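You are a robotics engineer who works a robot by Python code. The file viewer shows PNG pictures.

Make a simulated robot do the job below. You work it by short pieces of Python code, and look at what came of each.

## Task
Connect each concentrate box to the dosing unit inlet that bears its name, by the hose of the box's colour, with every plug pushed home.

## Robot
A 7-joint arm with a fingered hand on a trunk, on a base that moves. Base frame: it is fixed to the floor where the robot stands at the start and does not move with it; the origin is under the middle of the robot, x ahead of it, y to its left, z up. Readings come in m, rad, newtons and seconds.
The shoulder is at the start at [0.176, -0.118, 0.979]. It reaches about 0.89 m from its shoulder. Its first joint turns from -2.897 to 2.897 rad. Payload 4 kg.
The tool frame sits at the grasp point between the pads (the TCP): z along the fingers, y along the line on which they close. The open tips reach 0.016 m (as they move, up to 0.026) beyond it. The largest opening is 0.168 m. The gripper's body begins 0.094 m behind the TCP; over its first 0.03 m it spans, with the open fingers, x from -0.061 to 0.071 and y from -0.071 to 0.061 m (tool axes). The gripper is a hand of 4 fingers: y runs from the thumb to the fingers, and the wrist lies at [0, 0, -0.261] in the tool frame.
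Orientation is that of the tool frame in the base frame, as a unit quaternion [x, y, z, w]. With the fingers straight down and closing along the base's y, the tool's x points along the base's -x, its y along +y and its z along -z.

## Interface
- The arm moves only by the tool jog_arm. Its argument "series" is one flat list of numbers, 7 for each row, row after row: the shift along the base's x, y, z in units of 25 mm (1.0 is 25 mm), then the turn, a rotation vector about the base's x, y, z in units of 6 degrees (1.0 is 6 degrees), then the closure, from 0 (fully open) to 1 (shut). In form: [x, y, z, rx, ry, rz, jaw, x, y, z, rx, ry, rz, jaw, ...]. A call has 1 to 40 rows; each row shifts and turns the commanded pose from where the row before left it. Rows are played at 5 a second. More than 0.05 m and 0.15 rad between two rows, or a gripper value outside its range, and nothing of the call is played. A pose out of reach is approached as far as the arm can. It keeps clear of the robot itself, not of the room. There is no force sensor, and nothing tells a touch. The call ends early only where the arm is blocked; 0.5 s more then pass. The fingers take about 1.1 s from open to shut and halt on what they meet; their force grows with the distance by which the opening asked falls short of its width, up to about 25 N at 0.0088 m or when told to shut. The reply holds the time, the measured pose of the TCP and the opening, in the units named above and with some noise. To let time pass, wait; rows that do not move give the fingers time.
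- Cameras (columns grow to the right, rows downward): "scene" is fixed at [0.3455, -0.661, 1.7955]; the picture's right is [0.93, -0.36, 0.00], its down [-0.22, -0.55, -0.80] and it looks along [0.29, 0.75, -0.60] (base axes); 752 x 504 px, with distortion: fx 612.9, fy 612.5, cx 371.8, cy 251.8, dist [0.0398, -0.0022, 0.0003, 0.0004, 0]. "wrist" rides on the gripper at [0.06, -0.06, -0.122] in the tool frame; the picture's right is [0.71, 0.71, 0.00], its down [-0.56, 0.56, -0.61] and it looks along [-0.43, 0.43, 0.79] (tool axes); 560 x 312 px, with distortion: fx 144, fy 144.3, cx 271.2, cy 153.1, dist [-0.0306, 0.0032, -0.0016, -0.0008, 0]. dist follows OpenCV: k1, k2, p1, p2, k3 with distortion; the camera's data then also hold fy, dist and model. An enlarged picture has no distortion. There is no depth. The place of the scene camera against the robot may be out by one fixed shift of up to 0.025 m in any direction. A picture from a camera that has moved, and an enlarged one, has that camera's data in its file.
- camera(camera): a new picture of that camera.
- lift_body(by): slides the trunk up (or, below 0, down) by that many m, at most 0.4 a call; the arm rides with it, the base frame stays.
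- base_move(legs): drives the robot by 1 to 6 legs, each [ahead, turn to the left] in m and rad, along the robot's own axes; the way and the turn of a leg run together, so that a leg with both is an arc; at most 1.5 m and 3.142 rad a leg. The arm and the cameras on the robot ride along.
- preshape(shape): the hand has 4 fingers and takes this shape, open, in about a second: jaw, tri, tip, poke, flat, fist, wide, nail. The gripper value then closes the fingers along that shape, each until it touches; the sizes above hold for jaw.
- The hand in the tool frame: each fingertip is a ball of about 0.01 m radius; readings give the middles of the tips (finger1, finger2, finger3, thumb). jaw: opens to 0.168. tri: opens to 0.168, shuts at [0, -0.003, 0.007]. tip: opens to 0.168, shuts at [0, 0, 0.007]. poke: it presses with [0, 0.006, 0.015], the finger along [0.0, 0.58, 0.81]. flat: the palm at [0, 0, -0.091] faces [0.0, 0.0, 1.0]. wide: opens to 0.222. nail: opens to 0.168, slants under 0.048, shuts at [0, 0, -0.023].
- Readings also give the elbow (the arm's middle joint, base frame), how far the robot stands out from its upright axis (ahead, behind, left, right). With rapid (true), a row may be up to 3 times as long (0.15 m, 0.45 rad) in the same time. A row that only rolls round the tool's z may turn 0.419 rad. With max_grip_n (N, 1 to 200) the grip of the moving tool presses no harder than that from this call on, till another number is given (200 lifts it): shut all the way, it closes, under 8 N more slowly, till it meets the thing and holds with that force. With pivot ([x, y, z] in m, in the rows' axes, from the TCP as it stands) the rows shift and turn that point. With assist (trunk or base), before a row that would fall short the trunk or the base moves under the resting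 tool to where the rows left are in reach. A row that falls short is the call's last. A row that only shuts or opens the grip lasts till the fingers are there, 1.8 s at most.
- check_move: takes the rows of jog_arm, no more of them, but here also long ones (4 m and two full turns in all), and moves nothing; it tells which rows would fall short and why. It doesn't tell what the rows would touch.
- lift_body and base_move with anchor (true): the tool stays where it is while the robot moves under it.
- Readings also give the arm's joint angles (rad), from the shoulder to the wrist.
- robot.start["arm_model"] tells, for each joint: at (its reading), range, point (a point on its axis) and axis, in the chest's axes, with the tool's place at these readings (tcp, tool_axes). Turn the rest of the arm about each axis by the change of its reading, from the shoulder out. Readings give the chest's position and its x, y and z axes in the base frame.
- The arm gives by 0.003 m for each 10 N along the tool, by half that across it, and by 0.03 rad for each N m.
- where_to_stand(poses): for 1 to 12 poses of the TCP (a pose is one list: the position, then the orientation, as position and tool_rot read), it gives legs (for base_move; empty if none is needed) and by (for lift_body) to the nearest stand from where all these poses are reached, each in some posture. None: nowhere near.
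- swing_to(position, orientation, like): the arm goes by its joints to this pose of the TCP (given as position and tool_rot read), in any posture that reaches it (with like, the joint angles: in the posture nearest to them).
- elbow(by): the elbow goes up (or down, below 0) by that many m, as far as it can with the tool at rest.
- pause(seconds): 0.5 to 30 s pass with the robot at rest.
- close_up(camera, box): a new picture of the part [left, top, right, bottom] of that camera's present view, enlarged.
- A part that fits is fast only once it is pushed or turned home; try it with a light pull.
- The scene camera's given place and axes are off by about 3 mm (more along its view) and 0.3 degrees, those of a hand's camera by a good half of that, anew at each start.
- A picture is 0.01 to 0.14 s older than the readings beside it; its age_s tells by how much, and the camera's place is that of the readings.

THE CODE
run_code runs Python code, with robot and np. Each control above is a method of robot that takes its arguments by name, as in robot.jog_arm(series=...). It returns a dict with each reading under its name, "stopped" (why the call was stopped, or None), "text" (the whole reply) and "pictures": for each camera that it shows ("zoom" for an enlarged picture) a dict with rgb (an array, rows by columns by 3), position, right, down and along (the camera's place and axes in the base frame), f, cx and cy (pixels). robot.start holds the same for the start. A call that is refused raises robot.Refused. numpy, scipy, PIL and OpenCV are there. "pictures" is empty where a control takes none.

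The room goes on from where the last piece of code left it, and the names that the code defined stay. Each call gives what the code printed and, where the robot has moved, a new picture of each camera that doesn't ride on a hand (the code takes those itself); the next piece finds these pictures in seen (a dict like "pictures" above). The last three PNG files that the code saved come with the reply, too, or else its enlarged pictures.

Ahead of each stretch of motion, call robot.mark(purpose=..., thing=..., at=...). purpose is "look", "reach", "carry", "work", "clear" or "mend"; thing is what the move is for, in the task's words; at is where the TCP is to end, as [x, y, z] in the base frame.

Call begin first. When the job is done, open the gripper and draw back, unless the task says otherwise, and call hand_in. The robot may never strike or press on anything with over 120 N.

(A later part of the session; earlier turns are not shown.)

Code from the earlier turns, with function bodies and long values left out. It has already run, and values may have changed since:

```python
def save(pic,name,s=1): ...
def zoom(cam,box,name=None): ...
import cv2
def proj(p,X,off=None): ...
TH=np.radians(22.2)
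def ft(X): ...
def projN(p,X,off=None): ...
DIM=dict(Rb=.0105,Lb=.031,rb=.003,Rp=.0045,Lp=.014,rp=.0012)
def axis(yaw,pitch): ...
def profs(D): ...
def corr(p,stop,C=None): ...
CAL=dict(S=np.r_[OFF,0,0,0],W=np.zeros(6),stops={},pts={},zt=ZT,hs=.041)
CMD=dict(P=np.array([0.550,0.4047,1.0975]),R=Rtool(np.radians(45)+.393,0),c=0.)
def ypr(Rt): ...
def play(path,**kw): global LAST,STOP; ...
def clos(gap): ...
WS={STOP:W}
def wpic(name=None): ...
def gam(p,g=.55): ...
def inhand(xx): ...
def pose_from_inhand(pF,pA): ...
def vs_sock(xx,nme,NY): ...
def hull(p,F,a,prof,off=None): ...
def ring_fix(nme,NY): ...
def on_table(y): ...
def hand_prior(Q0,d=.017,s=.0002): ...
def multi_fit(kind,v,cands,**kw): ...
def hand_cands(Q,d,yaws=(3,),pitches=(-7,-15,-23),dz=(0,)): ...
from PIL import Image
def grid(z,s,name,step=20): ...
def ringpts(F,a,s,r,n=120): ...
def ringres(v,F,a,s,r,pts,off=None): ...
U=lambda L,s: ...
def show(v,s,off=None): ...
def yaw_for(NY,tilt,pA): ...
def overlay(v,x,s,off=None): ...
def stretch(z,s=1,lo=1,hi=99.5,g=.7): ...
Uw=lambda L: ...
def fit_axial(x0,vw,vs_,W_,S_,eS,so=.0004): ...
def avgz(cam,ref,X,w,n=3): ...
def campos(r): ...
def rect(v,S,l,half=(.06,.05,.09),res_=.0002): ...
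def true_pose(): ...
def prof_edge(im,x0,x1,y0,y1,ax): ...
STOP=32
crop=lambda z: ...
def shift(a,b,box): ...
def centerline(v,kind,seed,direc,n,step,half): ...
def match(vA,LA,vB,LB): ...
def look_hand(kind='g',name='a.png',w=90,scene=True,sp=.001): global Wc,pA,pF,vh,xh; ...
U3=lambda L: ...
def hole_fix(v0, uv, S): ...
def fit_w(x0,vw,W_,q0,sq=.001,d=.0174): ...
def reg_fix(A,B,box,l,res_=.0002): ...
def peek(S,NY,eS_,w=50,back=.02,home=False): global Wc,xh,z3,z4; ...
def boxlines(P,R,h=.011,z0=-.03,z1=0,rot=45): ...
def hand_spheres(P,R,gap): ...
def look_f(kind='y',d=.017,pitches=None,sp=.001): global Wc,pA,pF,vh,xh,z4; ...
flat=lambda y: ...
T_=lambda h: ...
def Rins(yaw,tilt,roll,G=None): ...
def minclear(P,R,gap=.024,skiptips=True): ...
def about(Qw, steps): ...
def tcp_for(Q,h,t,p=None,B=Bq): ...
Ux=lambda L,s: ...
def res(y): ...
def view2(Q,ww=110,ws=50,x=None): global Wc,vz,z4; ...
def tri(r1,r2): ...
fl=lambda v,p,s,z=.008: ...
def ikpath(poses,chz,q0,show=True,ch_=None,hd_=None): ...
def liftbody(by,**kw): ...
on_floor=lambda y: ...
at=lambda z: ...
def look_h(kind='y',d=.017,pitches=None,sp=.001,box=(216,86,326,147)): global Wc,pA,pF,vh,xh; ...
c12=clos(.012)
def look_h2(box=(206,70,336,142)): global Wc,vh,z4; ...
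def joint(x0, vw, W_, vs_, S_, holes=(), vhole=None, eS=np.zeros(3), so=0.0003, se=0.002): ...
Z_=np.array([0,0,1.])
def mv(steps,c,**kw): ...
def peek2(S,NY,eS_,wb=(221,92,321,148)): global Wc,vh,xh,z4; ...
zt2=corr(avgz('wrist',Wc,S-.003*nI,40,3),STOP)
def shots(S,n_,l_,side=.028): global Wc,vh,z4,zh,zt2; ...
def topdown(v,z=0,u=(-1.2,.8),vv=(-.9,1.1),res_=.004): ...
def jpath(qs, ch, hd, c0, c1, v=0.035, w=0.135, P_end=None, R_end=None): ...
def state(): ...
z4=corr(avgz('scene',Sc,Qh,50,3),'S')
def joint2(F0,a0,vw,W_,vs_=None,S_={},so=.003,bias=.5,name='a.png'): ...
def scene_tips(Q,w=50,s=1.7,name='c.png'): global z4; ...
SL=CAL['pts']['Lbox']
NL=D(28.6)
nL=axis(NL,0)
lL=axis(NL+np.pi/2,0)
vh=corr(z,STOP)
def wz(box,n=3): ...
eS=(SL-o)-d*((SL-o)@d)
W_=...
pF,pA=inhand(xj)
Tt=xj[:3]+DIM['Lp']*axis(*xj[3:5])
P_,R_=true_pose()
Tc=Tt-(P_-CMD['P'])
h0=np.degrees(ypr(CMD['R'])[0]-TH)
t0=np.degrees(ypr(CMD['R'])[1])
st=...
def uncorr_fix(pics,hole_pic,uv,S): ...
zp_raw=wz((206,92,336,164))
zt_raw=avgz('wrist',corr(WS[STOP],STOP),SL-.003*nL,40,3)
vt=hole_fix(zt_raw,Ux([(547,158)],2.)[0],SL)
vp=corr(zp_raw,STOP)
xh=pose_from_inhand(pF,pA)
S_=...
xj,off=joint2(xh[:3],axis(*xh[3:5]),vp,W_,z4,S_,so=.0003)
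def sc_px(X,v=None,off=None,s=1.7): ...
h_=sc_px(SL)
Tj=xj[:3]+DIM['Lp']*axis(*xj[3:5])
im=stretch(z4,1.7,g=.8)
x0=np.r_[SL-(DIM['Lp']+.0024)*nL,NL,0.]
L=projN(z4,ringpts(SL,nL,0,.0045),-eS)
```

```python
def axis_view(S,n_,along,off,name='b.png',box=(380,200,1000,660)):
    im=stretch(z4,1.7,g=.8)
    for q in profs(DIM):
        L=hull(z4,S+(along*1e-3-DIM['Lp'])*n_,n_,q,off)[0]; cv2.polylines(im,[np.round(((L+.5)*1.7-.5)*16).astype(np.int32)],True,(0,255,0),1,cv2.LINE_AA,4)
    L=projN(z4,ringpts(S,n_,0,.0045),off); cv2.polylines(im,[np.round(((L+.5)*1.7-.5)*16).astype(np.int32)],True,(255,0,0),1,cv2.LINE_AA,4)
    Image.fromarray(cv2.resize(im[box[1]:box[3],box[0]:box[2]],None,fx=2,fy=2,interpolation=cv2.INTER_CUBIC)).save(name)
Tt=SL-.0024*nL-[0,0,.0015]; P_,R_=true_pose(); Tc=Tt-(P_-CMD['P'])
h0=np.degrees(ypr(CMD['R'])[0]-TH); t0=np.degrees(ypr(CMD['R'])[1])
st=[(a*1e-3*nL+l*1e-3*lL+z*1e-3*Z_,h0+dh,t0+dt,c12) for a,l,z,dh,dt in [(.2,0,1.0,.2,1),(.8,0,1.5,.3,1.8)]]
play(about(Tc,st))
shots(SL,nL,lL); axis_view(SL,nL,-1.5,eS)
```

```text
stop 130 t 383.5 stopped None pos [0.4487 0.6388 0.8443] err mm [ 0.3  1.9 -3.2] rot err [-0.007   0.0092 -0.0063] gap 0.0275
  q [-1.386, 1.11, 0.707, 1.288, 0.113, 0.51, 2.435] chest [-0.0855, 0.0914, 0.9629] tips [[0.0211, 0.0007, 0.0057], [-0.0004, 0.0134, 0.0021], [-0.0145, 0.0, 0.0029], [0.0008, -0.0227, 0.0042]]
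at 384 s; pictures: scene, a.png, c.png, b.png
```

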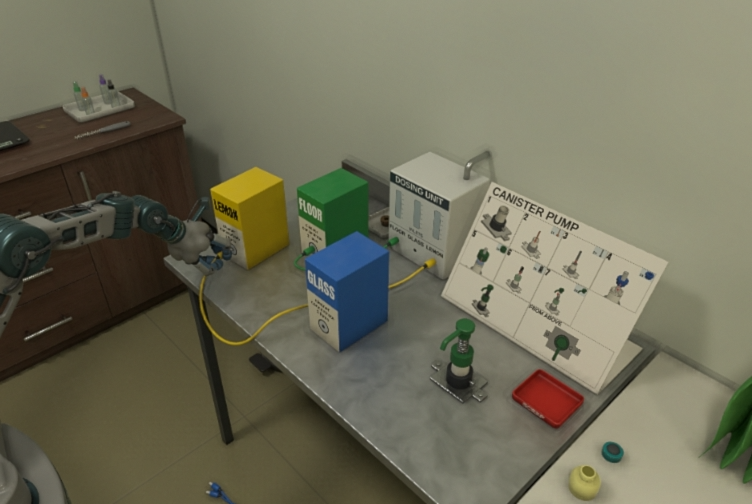

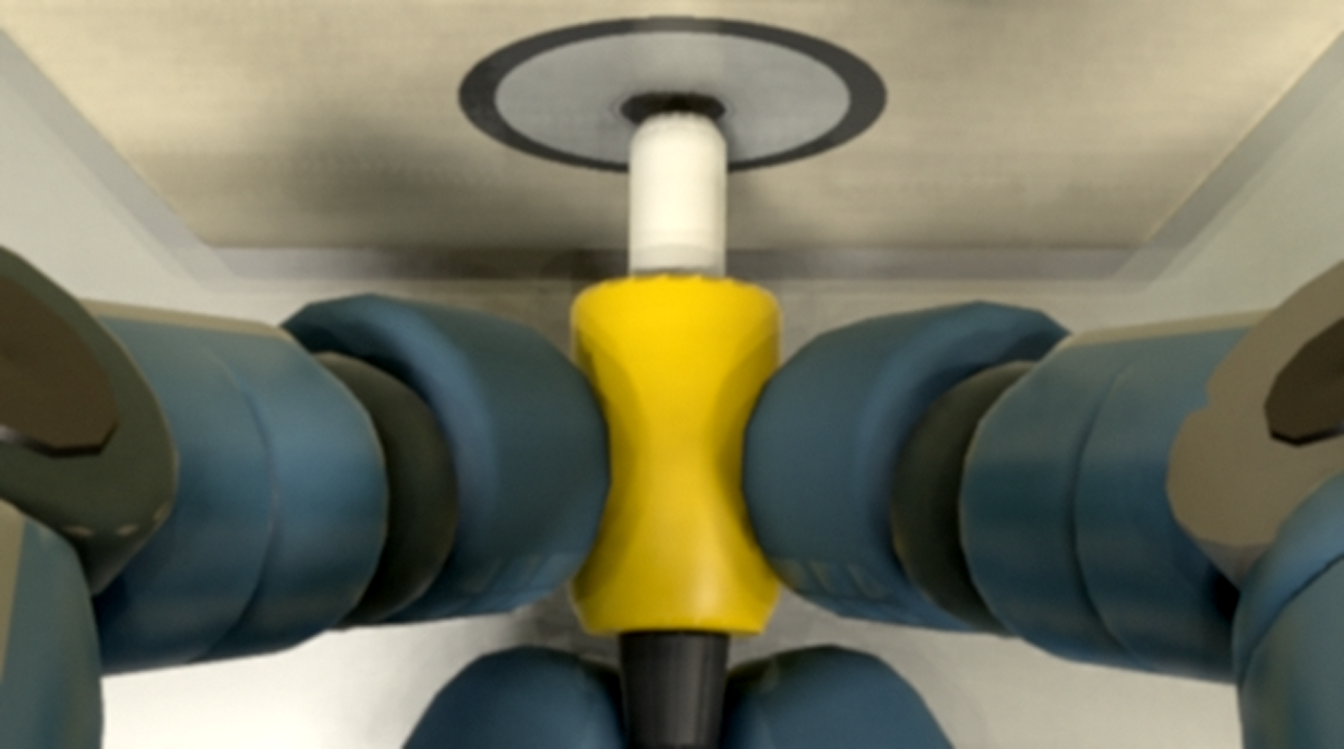

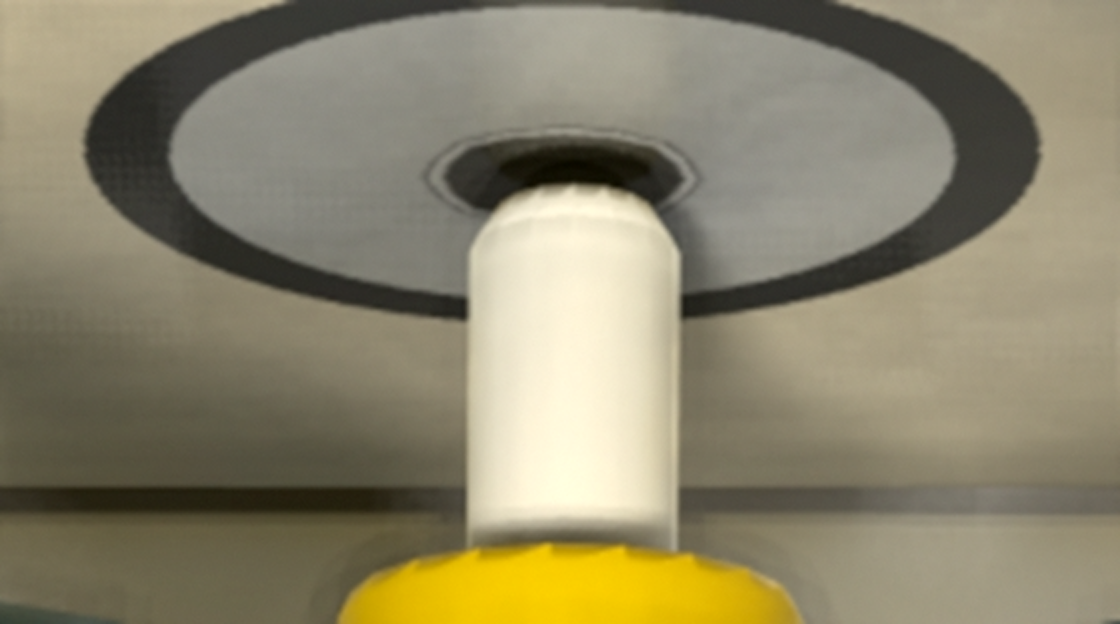

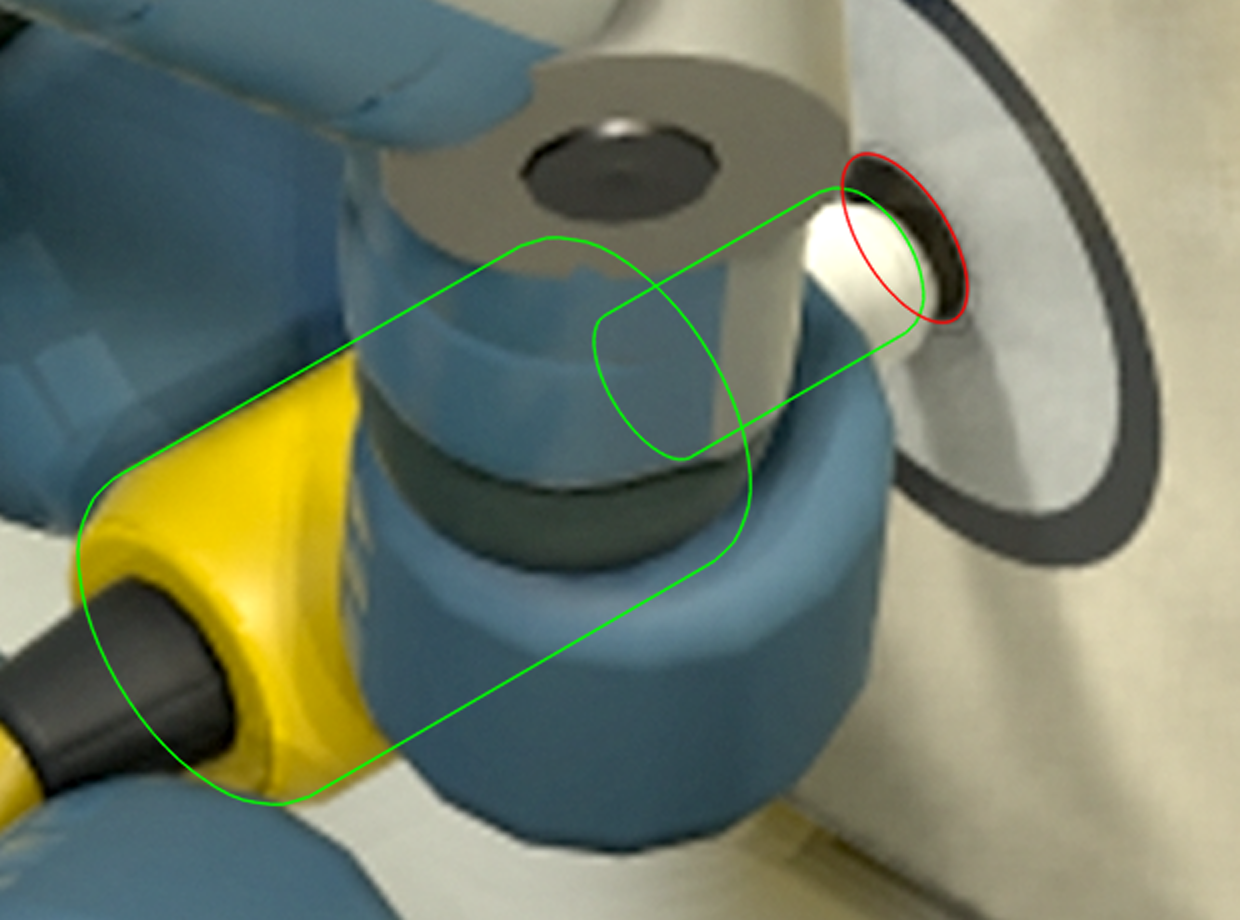

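```python
vprev=vh
mv([(0,.6,1.4),(.3,.6,1.4),(1.8,.6,1.3),(4,.6,1.2),(6.5,.6,1.1)],c12)
shots(SL,nL,lL); axis_view(SL,nL,5,eS)
```

```text
stop 131 t 385.1 stopped None pos [0.4525 0.6432 0.8456] err mm [-1.3  2.7 -3. ] rot err [-0.0018  0.0057 -0.0035] gap 0.0274
  q [-1.37, 1.094, 0.716, 1.271, 0.112, 0.511, 2.435] chest [-0.0857, 0.0912, 0.9629] tips [[0.0211, 0.0007, 0.0057], [-0.0004, 0.0134, 0.0021], [-0.0145, 0.0, 0.0029], [0.0004, -0.021, 0.005]]
at 385 s; pictures: scene, a.png, c.png, b.png
```

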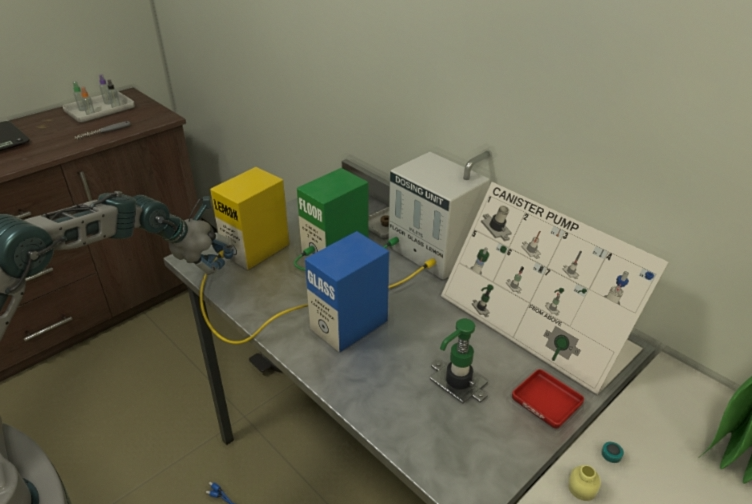

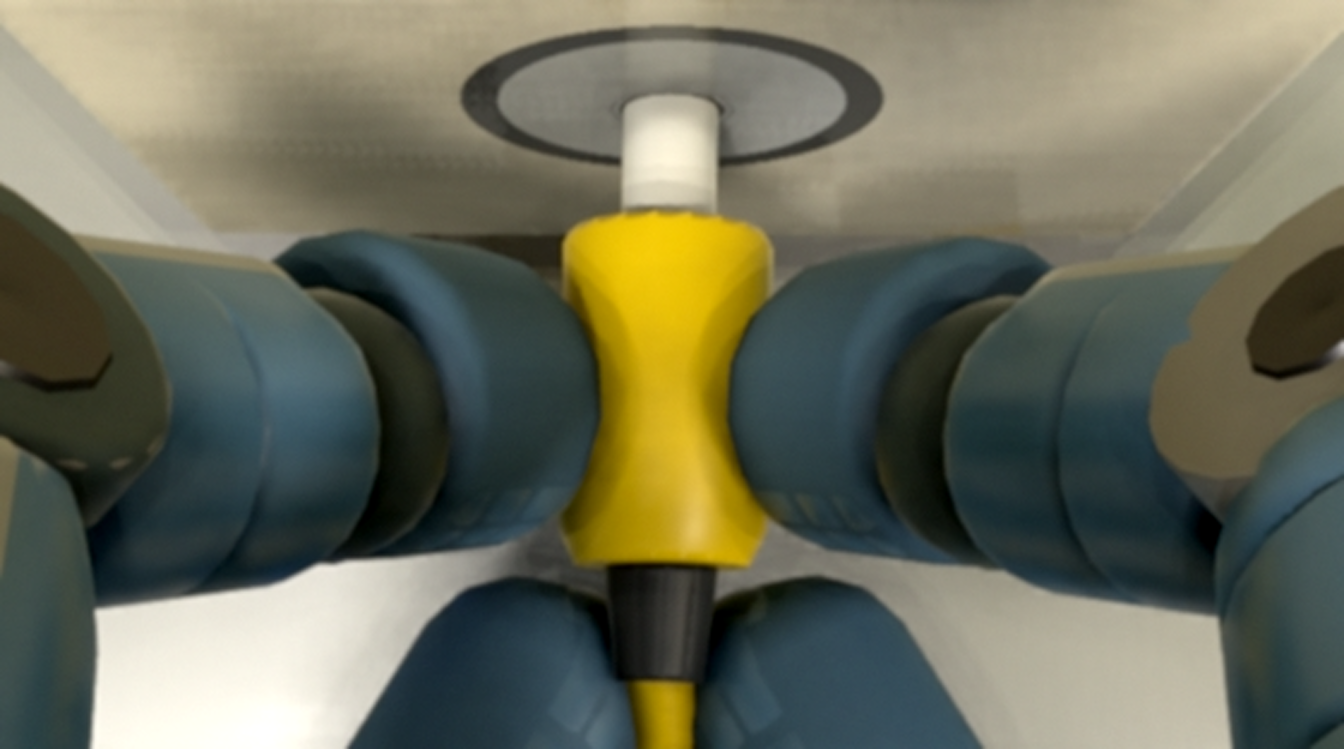

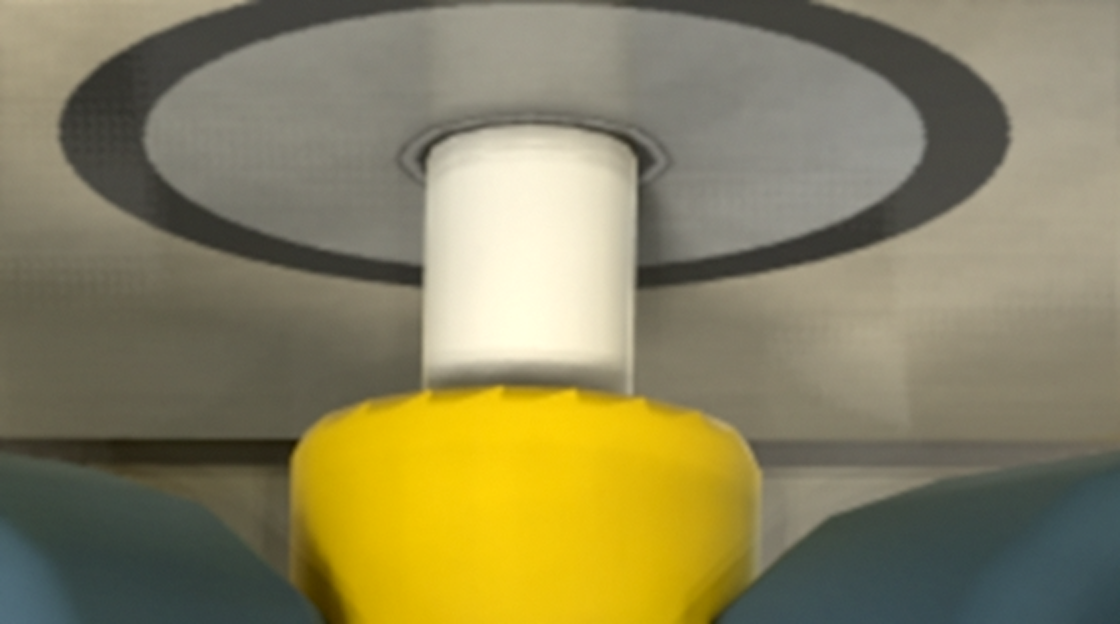

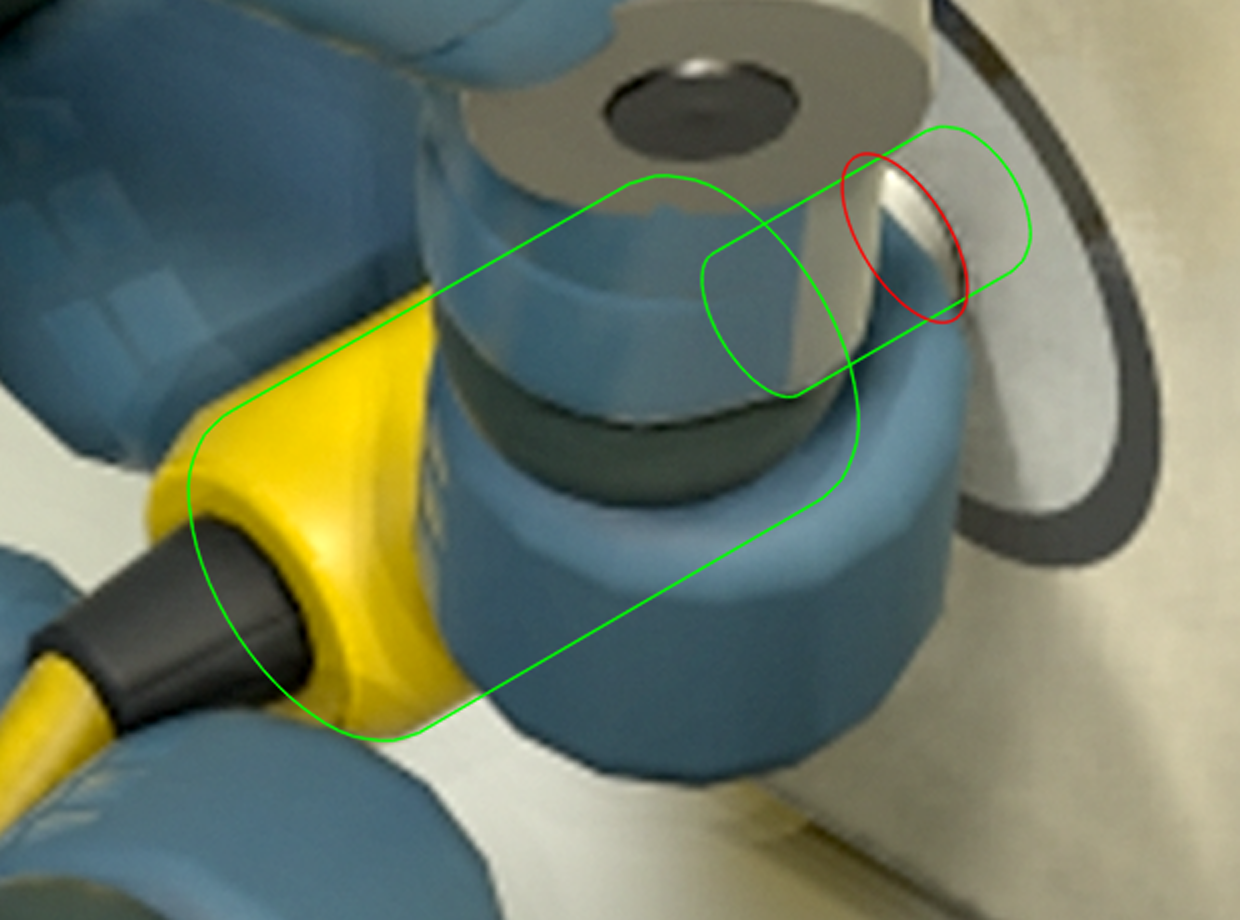

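```python
mv([(2.5,-.2,-.4),(5.5,-.3,-.6),(8.5,-.3,-.7),(11.5,-.3,-.7),(14,-.3,-.7)],c12,max_grip_n=12)
shots(SL,nL,lL); axis_view(SL,nL,14,eS)
```

```text
stop 132 t 386.2 stopped None pos [0.4604 0.647  0.8451] err mm [-5.8  0.1 -2.8] rot err [-0.0024  0.0077 -0.001 ] gap 0.027
  q [-1.335, 1.058, 0.738, 1.232, 0.113, 0.534, 2.433] chest [-0.0847, 0.0909, 0.9623] tips [[0.0196, 0.0001, 0.0054], [-0.0004, 0.0134, 0.0021], [-0.0145, 0.0, 0.0029], [0.0004, -0.021, 0.005]]
at 386 s; pictures: scene, a.png, c.png, b.png
```

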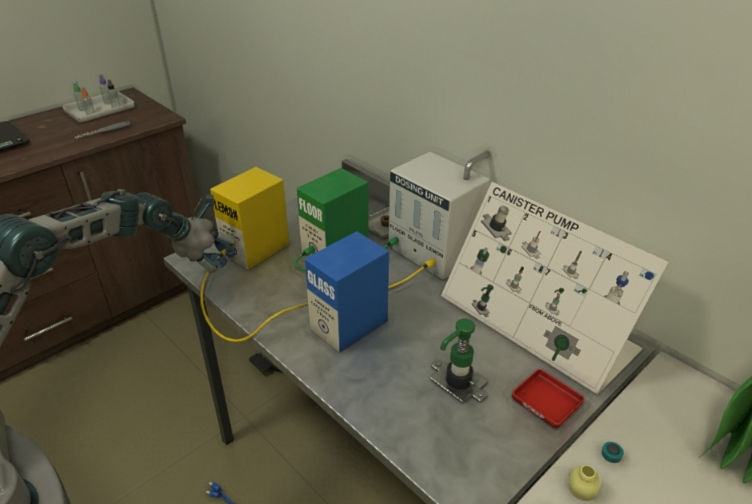

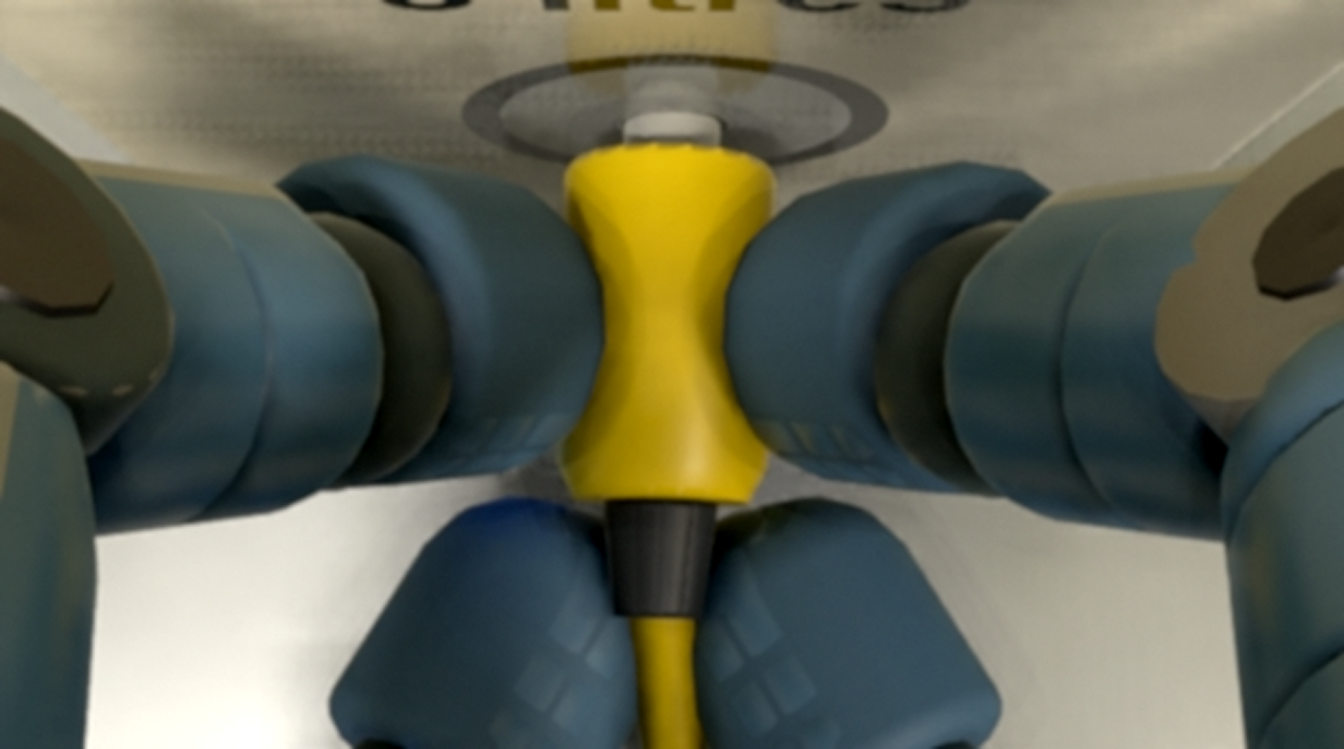

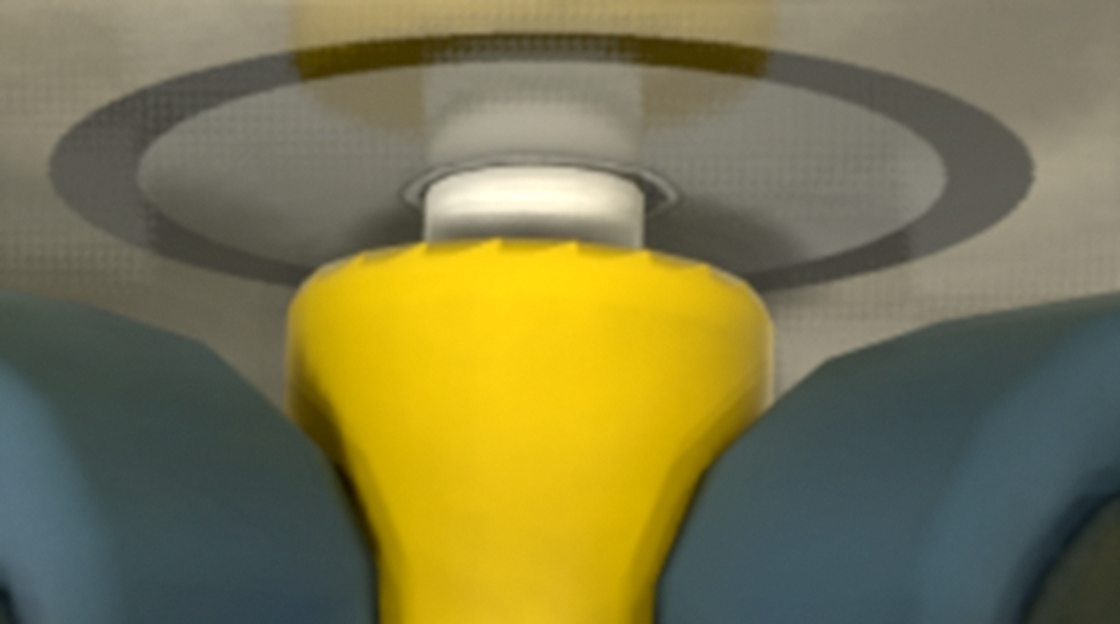

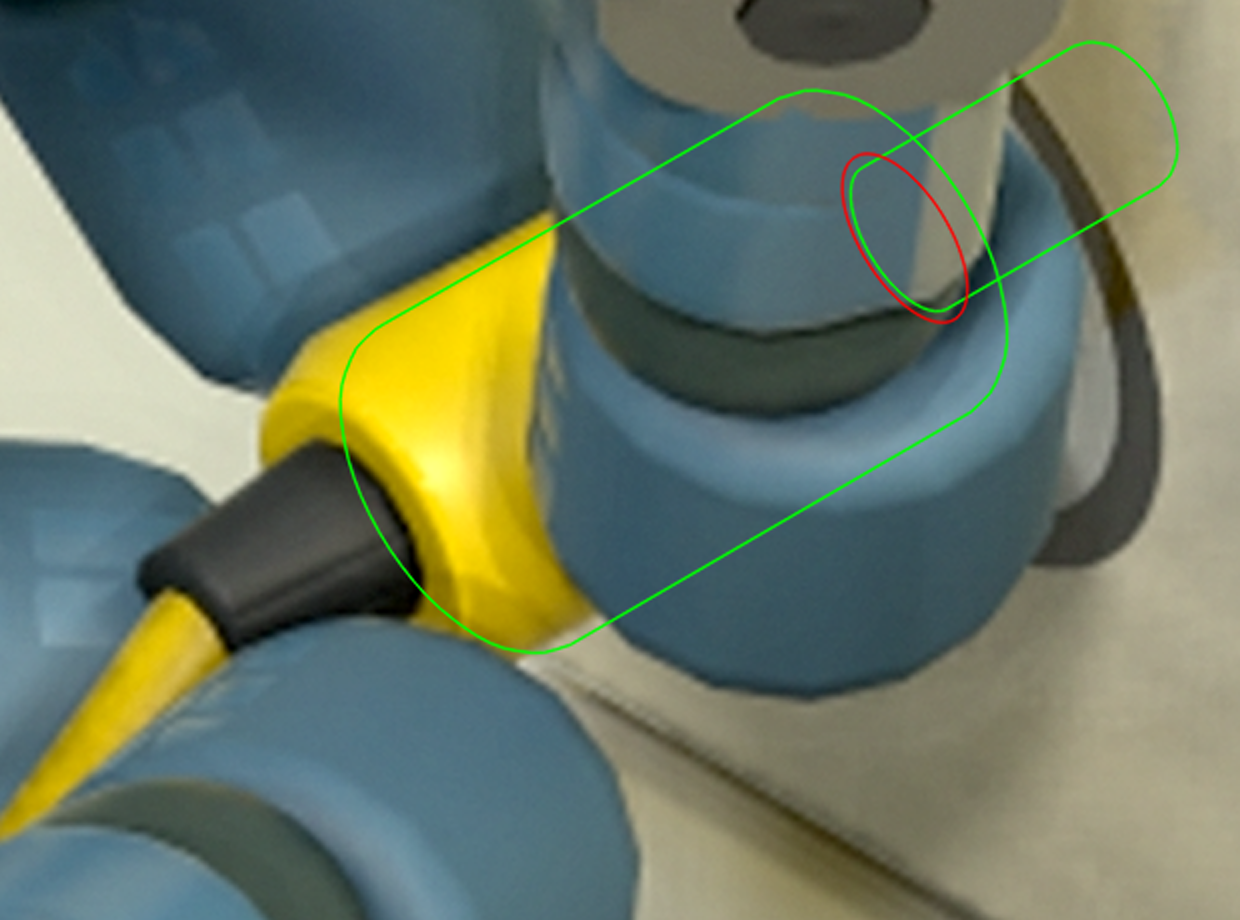

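```python
z4a=z4
mv([(2,0,-.1),(4,0,-.2),(6,0,-.3)],c12)
shots(SL,nL,lL); axis_view(SL,nL,14,eS)
```

```text
stop 133 t 387.2 stopped None pos [0.4654 0.6488 0.847 ] err mm [-6.1 -1.  -0.6] rot err [-0.0057  0.012  -0.0012] gap 0.0267
  q [-1.314, 1.035, 0.752, 1.208, 0.115, 0.546, 2.431] chest [-0.0848, 0.091, 0.9623] tips [[0.0196, 0.0001, 0.0054], [-0.0004, 0.0134, 0.0021], [-0.0145, 0.0, 0.0029], [0.0004, -0.021, 0.005]]
at 387 s; pictures: scene, a.png, c.png, b.png
```

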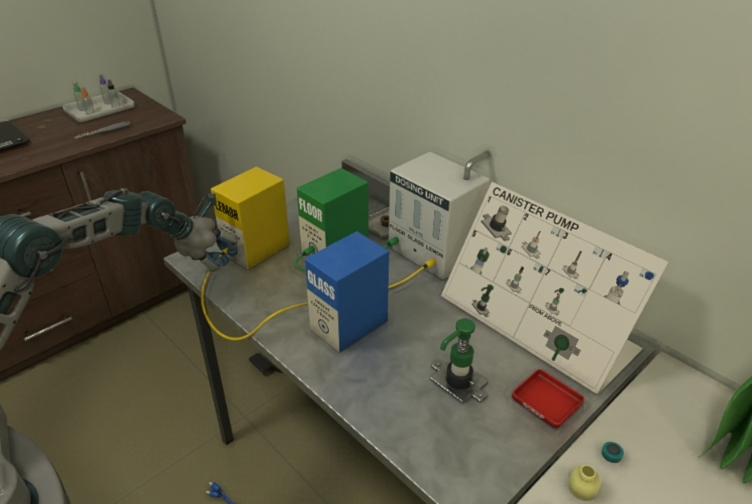

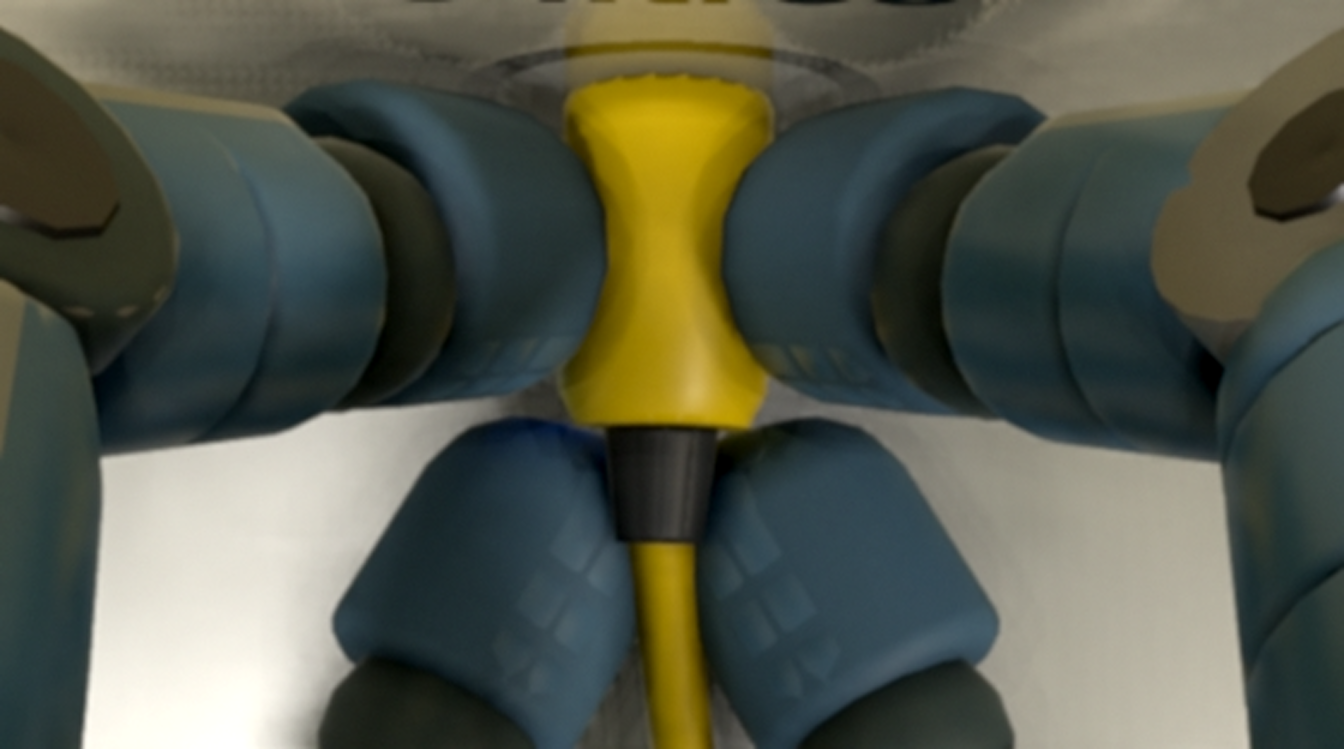

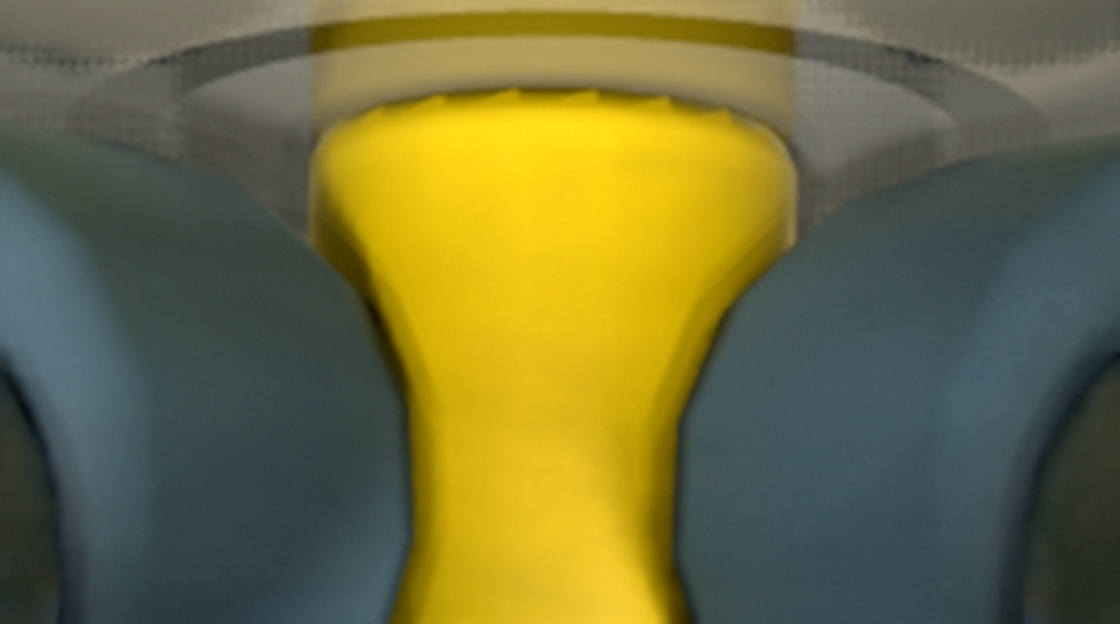

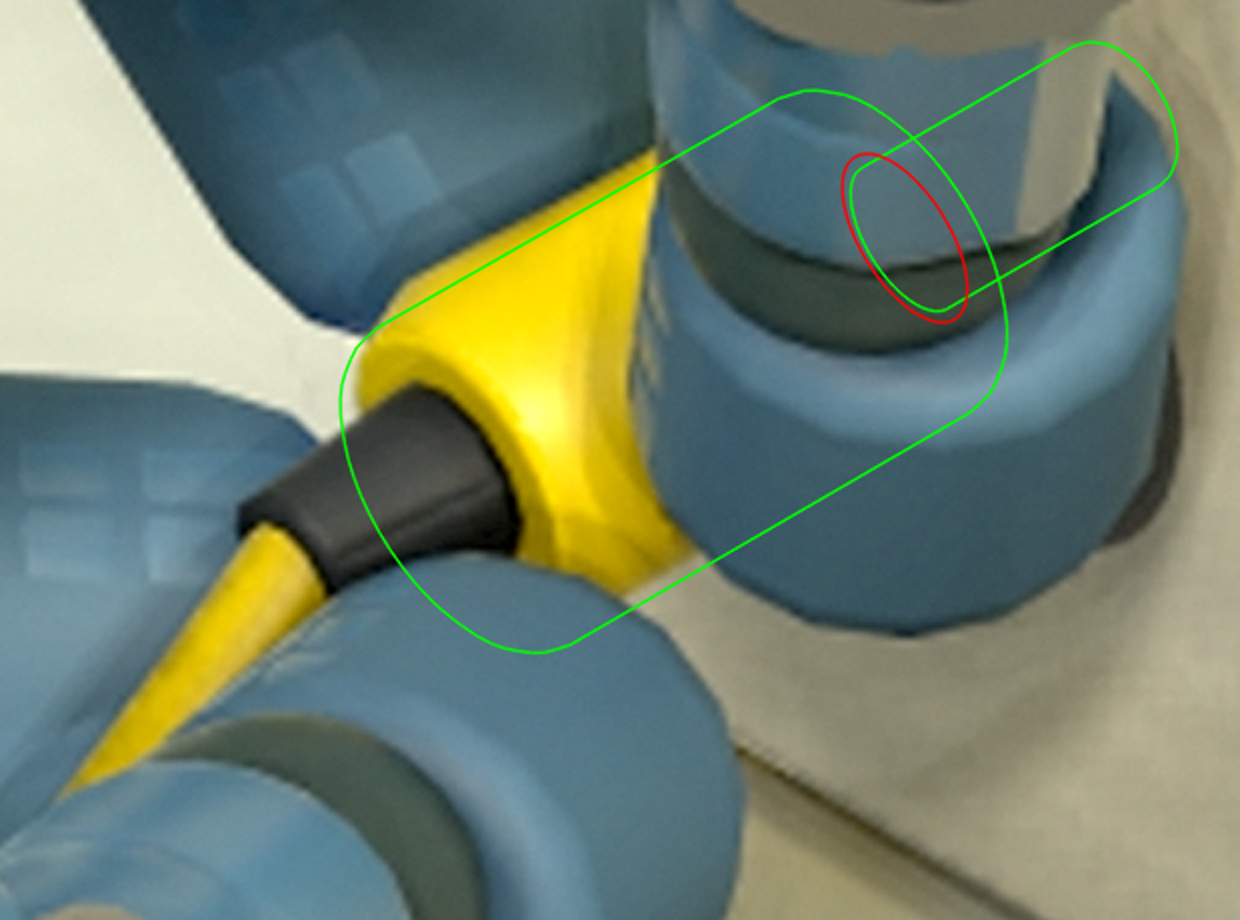

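```python
z4b=z4; ztb=zt2
mv([(-3,0,-.2),(-6.5,0,-.4),(-9.5,0,-.5)],c12)
shots(SL,nL,lL); axis_view(SL,nL,14,eS)
print('plug shift px',shift(z4b,z4,(330,215,400,290)),'box shift',shift(z4b,z4,(480,20,640,100)), 'box shift during push',shift(z4a,z4b,(480,20,640,100)))
```

```text
stop 134 t 388.1 stopped None pos [0.4644 0.6493 0.8452] err mm [ 1.2  4.  -1.9] rot err [ 0.0034  0.0021 -0.0007] gap 0.0262
  q [-1.332, 1.052, 0.74, 1.232, 0.112, 0.522, 2.433] chest [-0.0846, 0.0919, 0.9629] tips [[0.0196, 0.0001, 0.0054], [-0.0004, 0.0134, 0.0021], [-0.0129, -0.0011, 0.0031], [0.0007, -0.0208, 0.0064]]
plug shift px (array([0.5 , 1.25]), 0.988) box shift (array([0.  , 0.25]), 0.864) box shift during push (array([ 5.5 , -5.25]), 0.703)
at 388 s; pictures: scene, a.png, c.png, b.png
```

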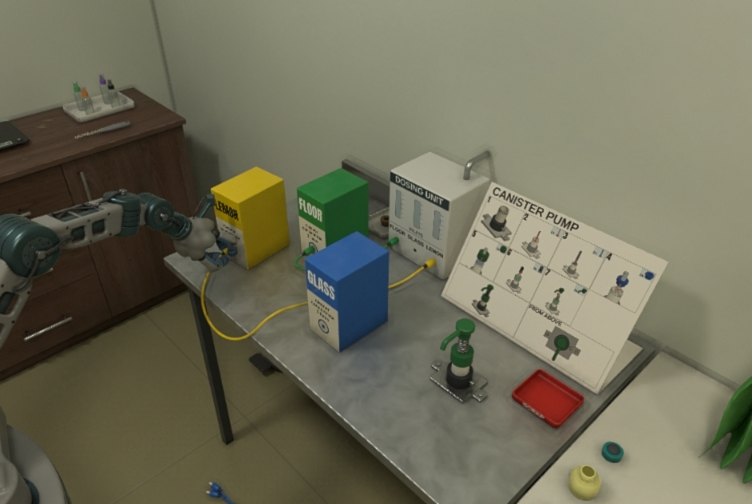

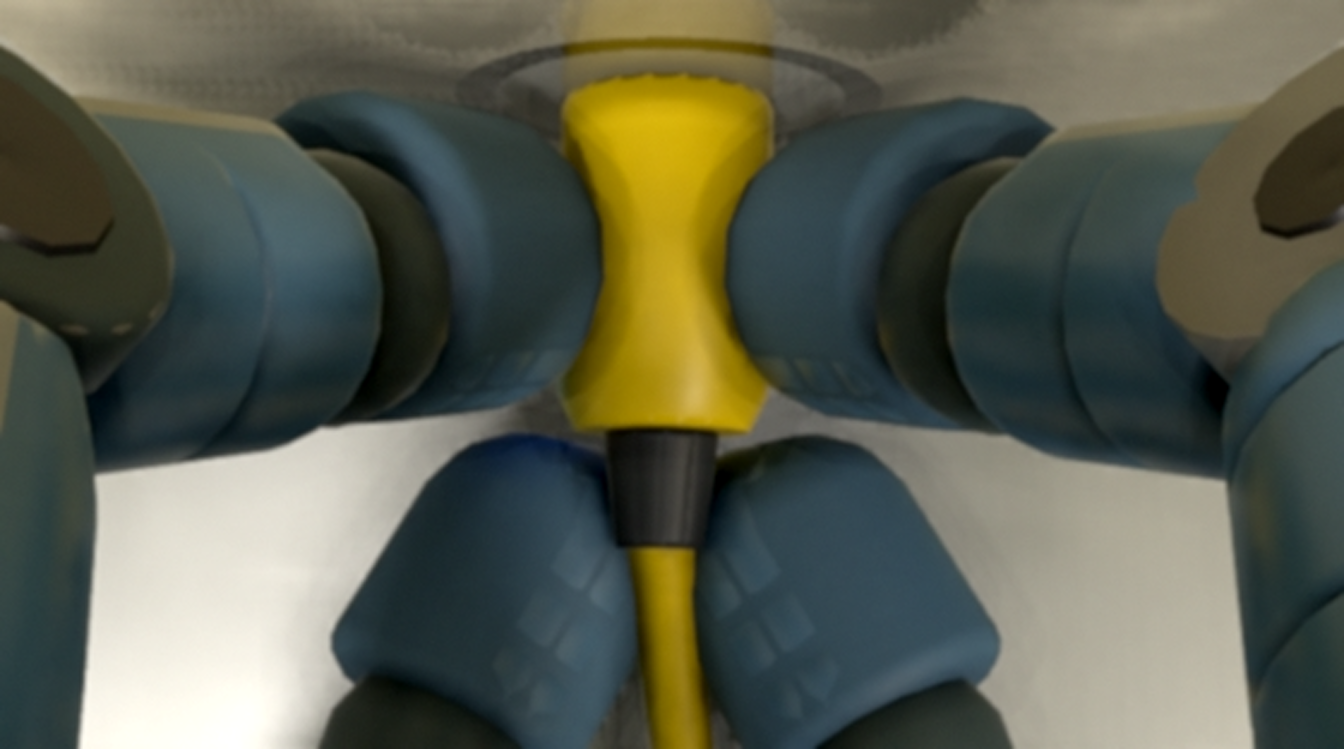

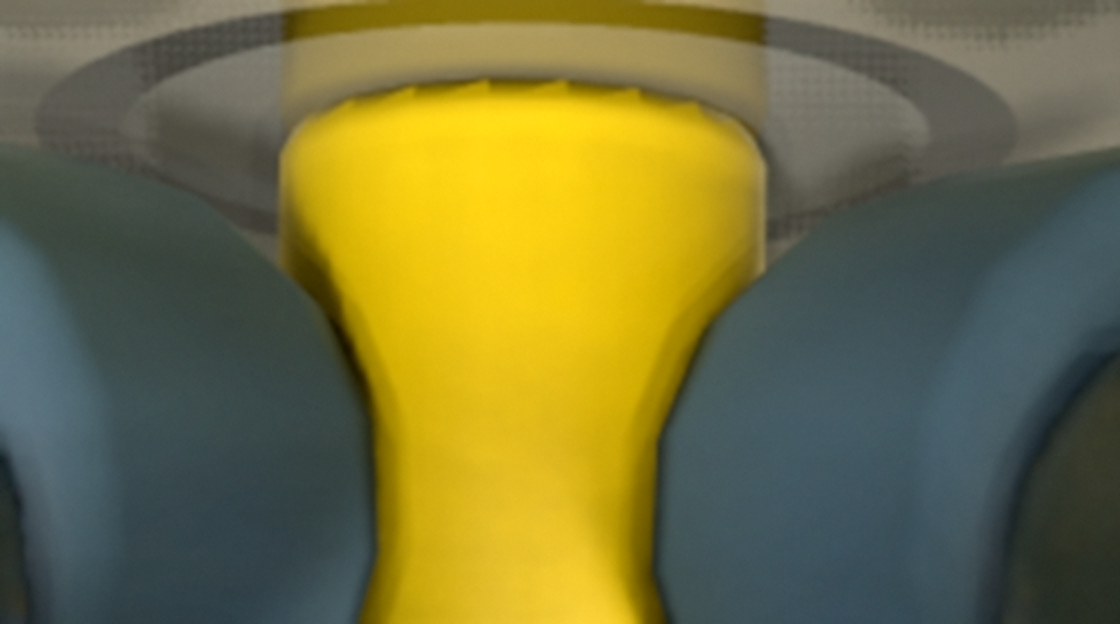

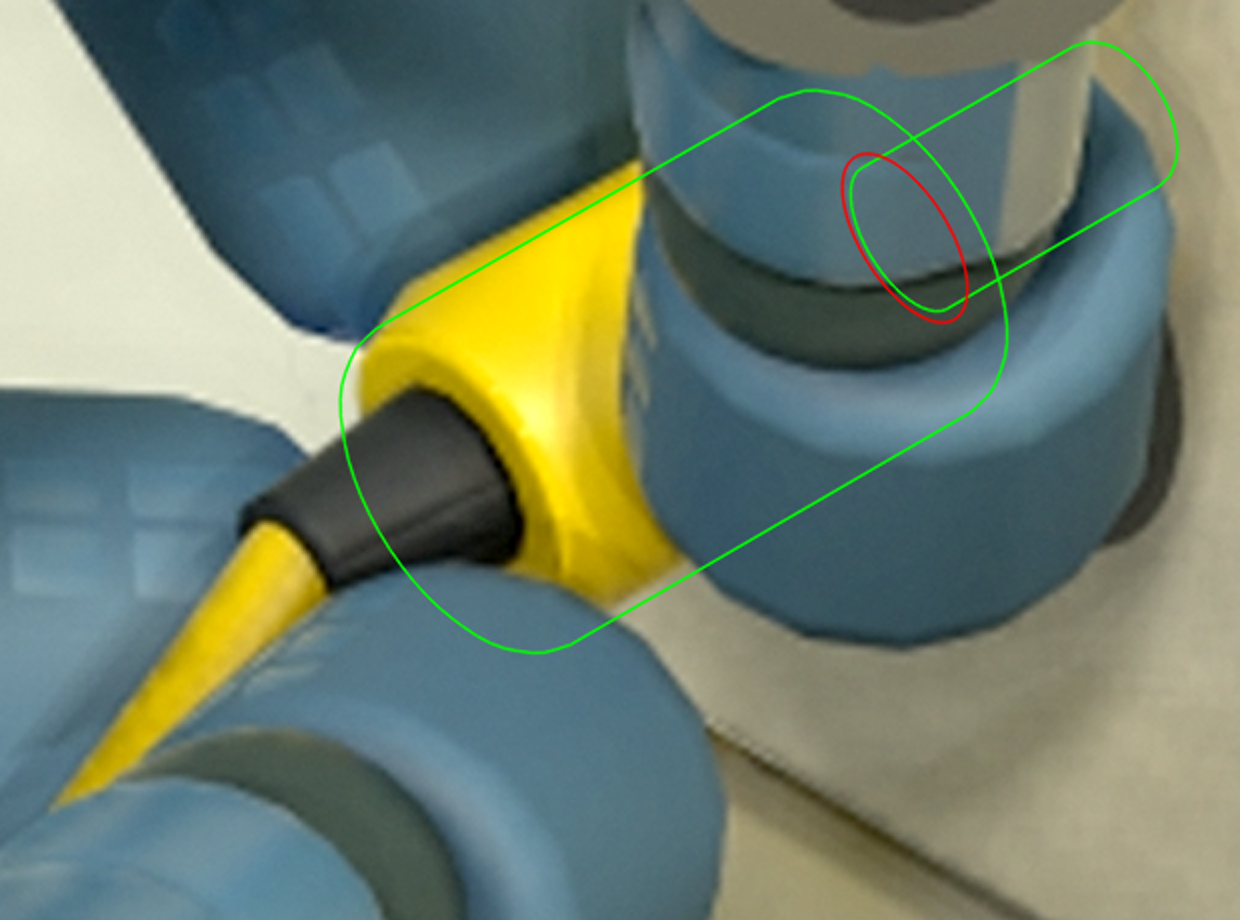

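```python
P0=CMD['P'].copy(); R0=CMD['R'].copy(); h0=np.degrees(ypr(R0)[0]-TH); t0=np.degrees(ypr(R0)[1])
Pe=ft([0.50,0.43,0.975])
robot.mark(purpose='clear',thing='yellow plug in the LEMON box',at=[float(v) for v in Pe])
rel=[(P0+a*1e-3*nL+[0,0,z*1e-3],R0,clos(g)) for a,z,g in [(1.5,0,.022),(0,0,.032),(-2.5,0,.040),(-4,1,.044),(-6,8,.044),(-10,22,.044),(-18,42,.046)]]
play(rel)
W=wpic(); save(gam(W),'b.png',2)
z=zoom('scene',[130,170,370,370]); save(gam(z,.7),'a.png',1.6)
```

```text
stop 135 t 390.0 stopped None pos [0.4475 0.6391 0.8854] err mm [ 0.1  2.4 -3.7] rot err [ 0.0006  0.0092 -0.0022] gap 0.0468
  q [-1.37, 1.093, 0.639, 1.248, 0.119, 0.614, 2.423] chest [-0.085, 0.0935, 0.9603] tips [[0.033, 0.0002, 0.0054], [0.0002, 0.0319, 0.0067], [-0.0317, 0.0006, 0.0072], [0.0004, -0.0331, 0.0058]]
at 390 s; pictures: scene, b.png, a.png
```

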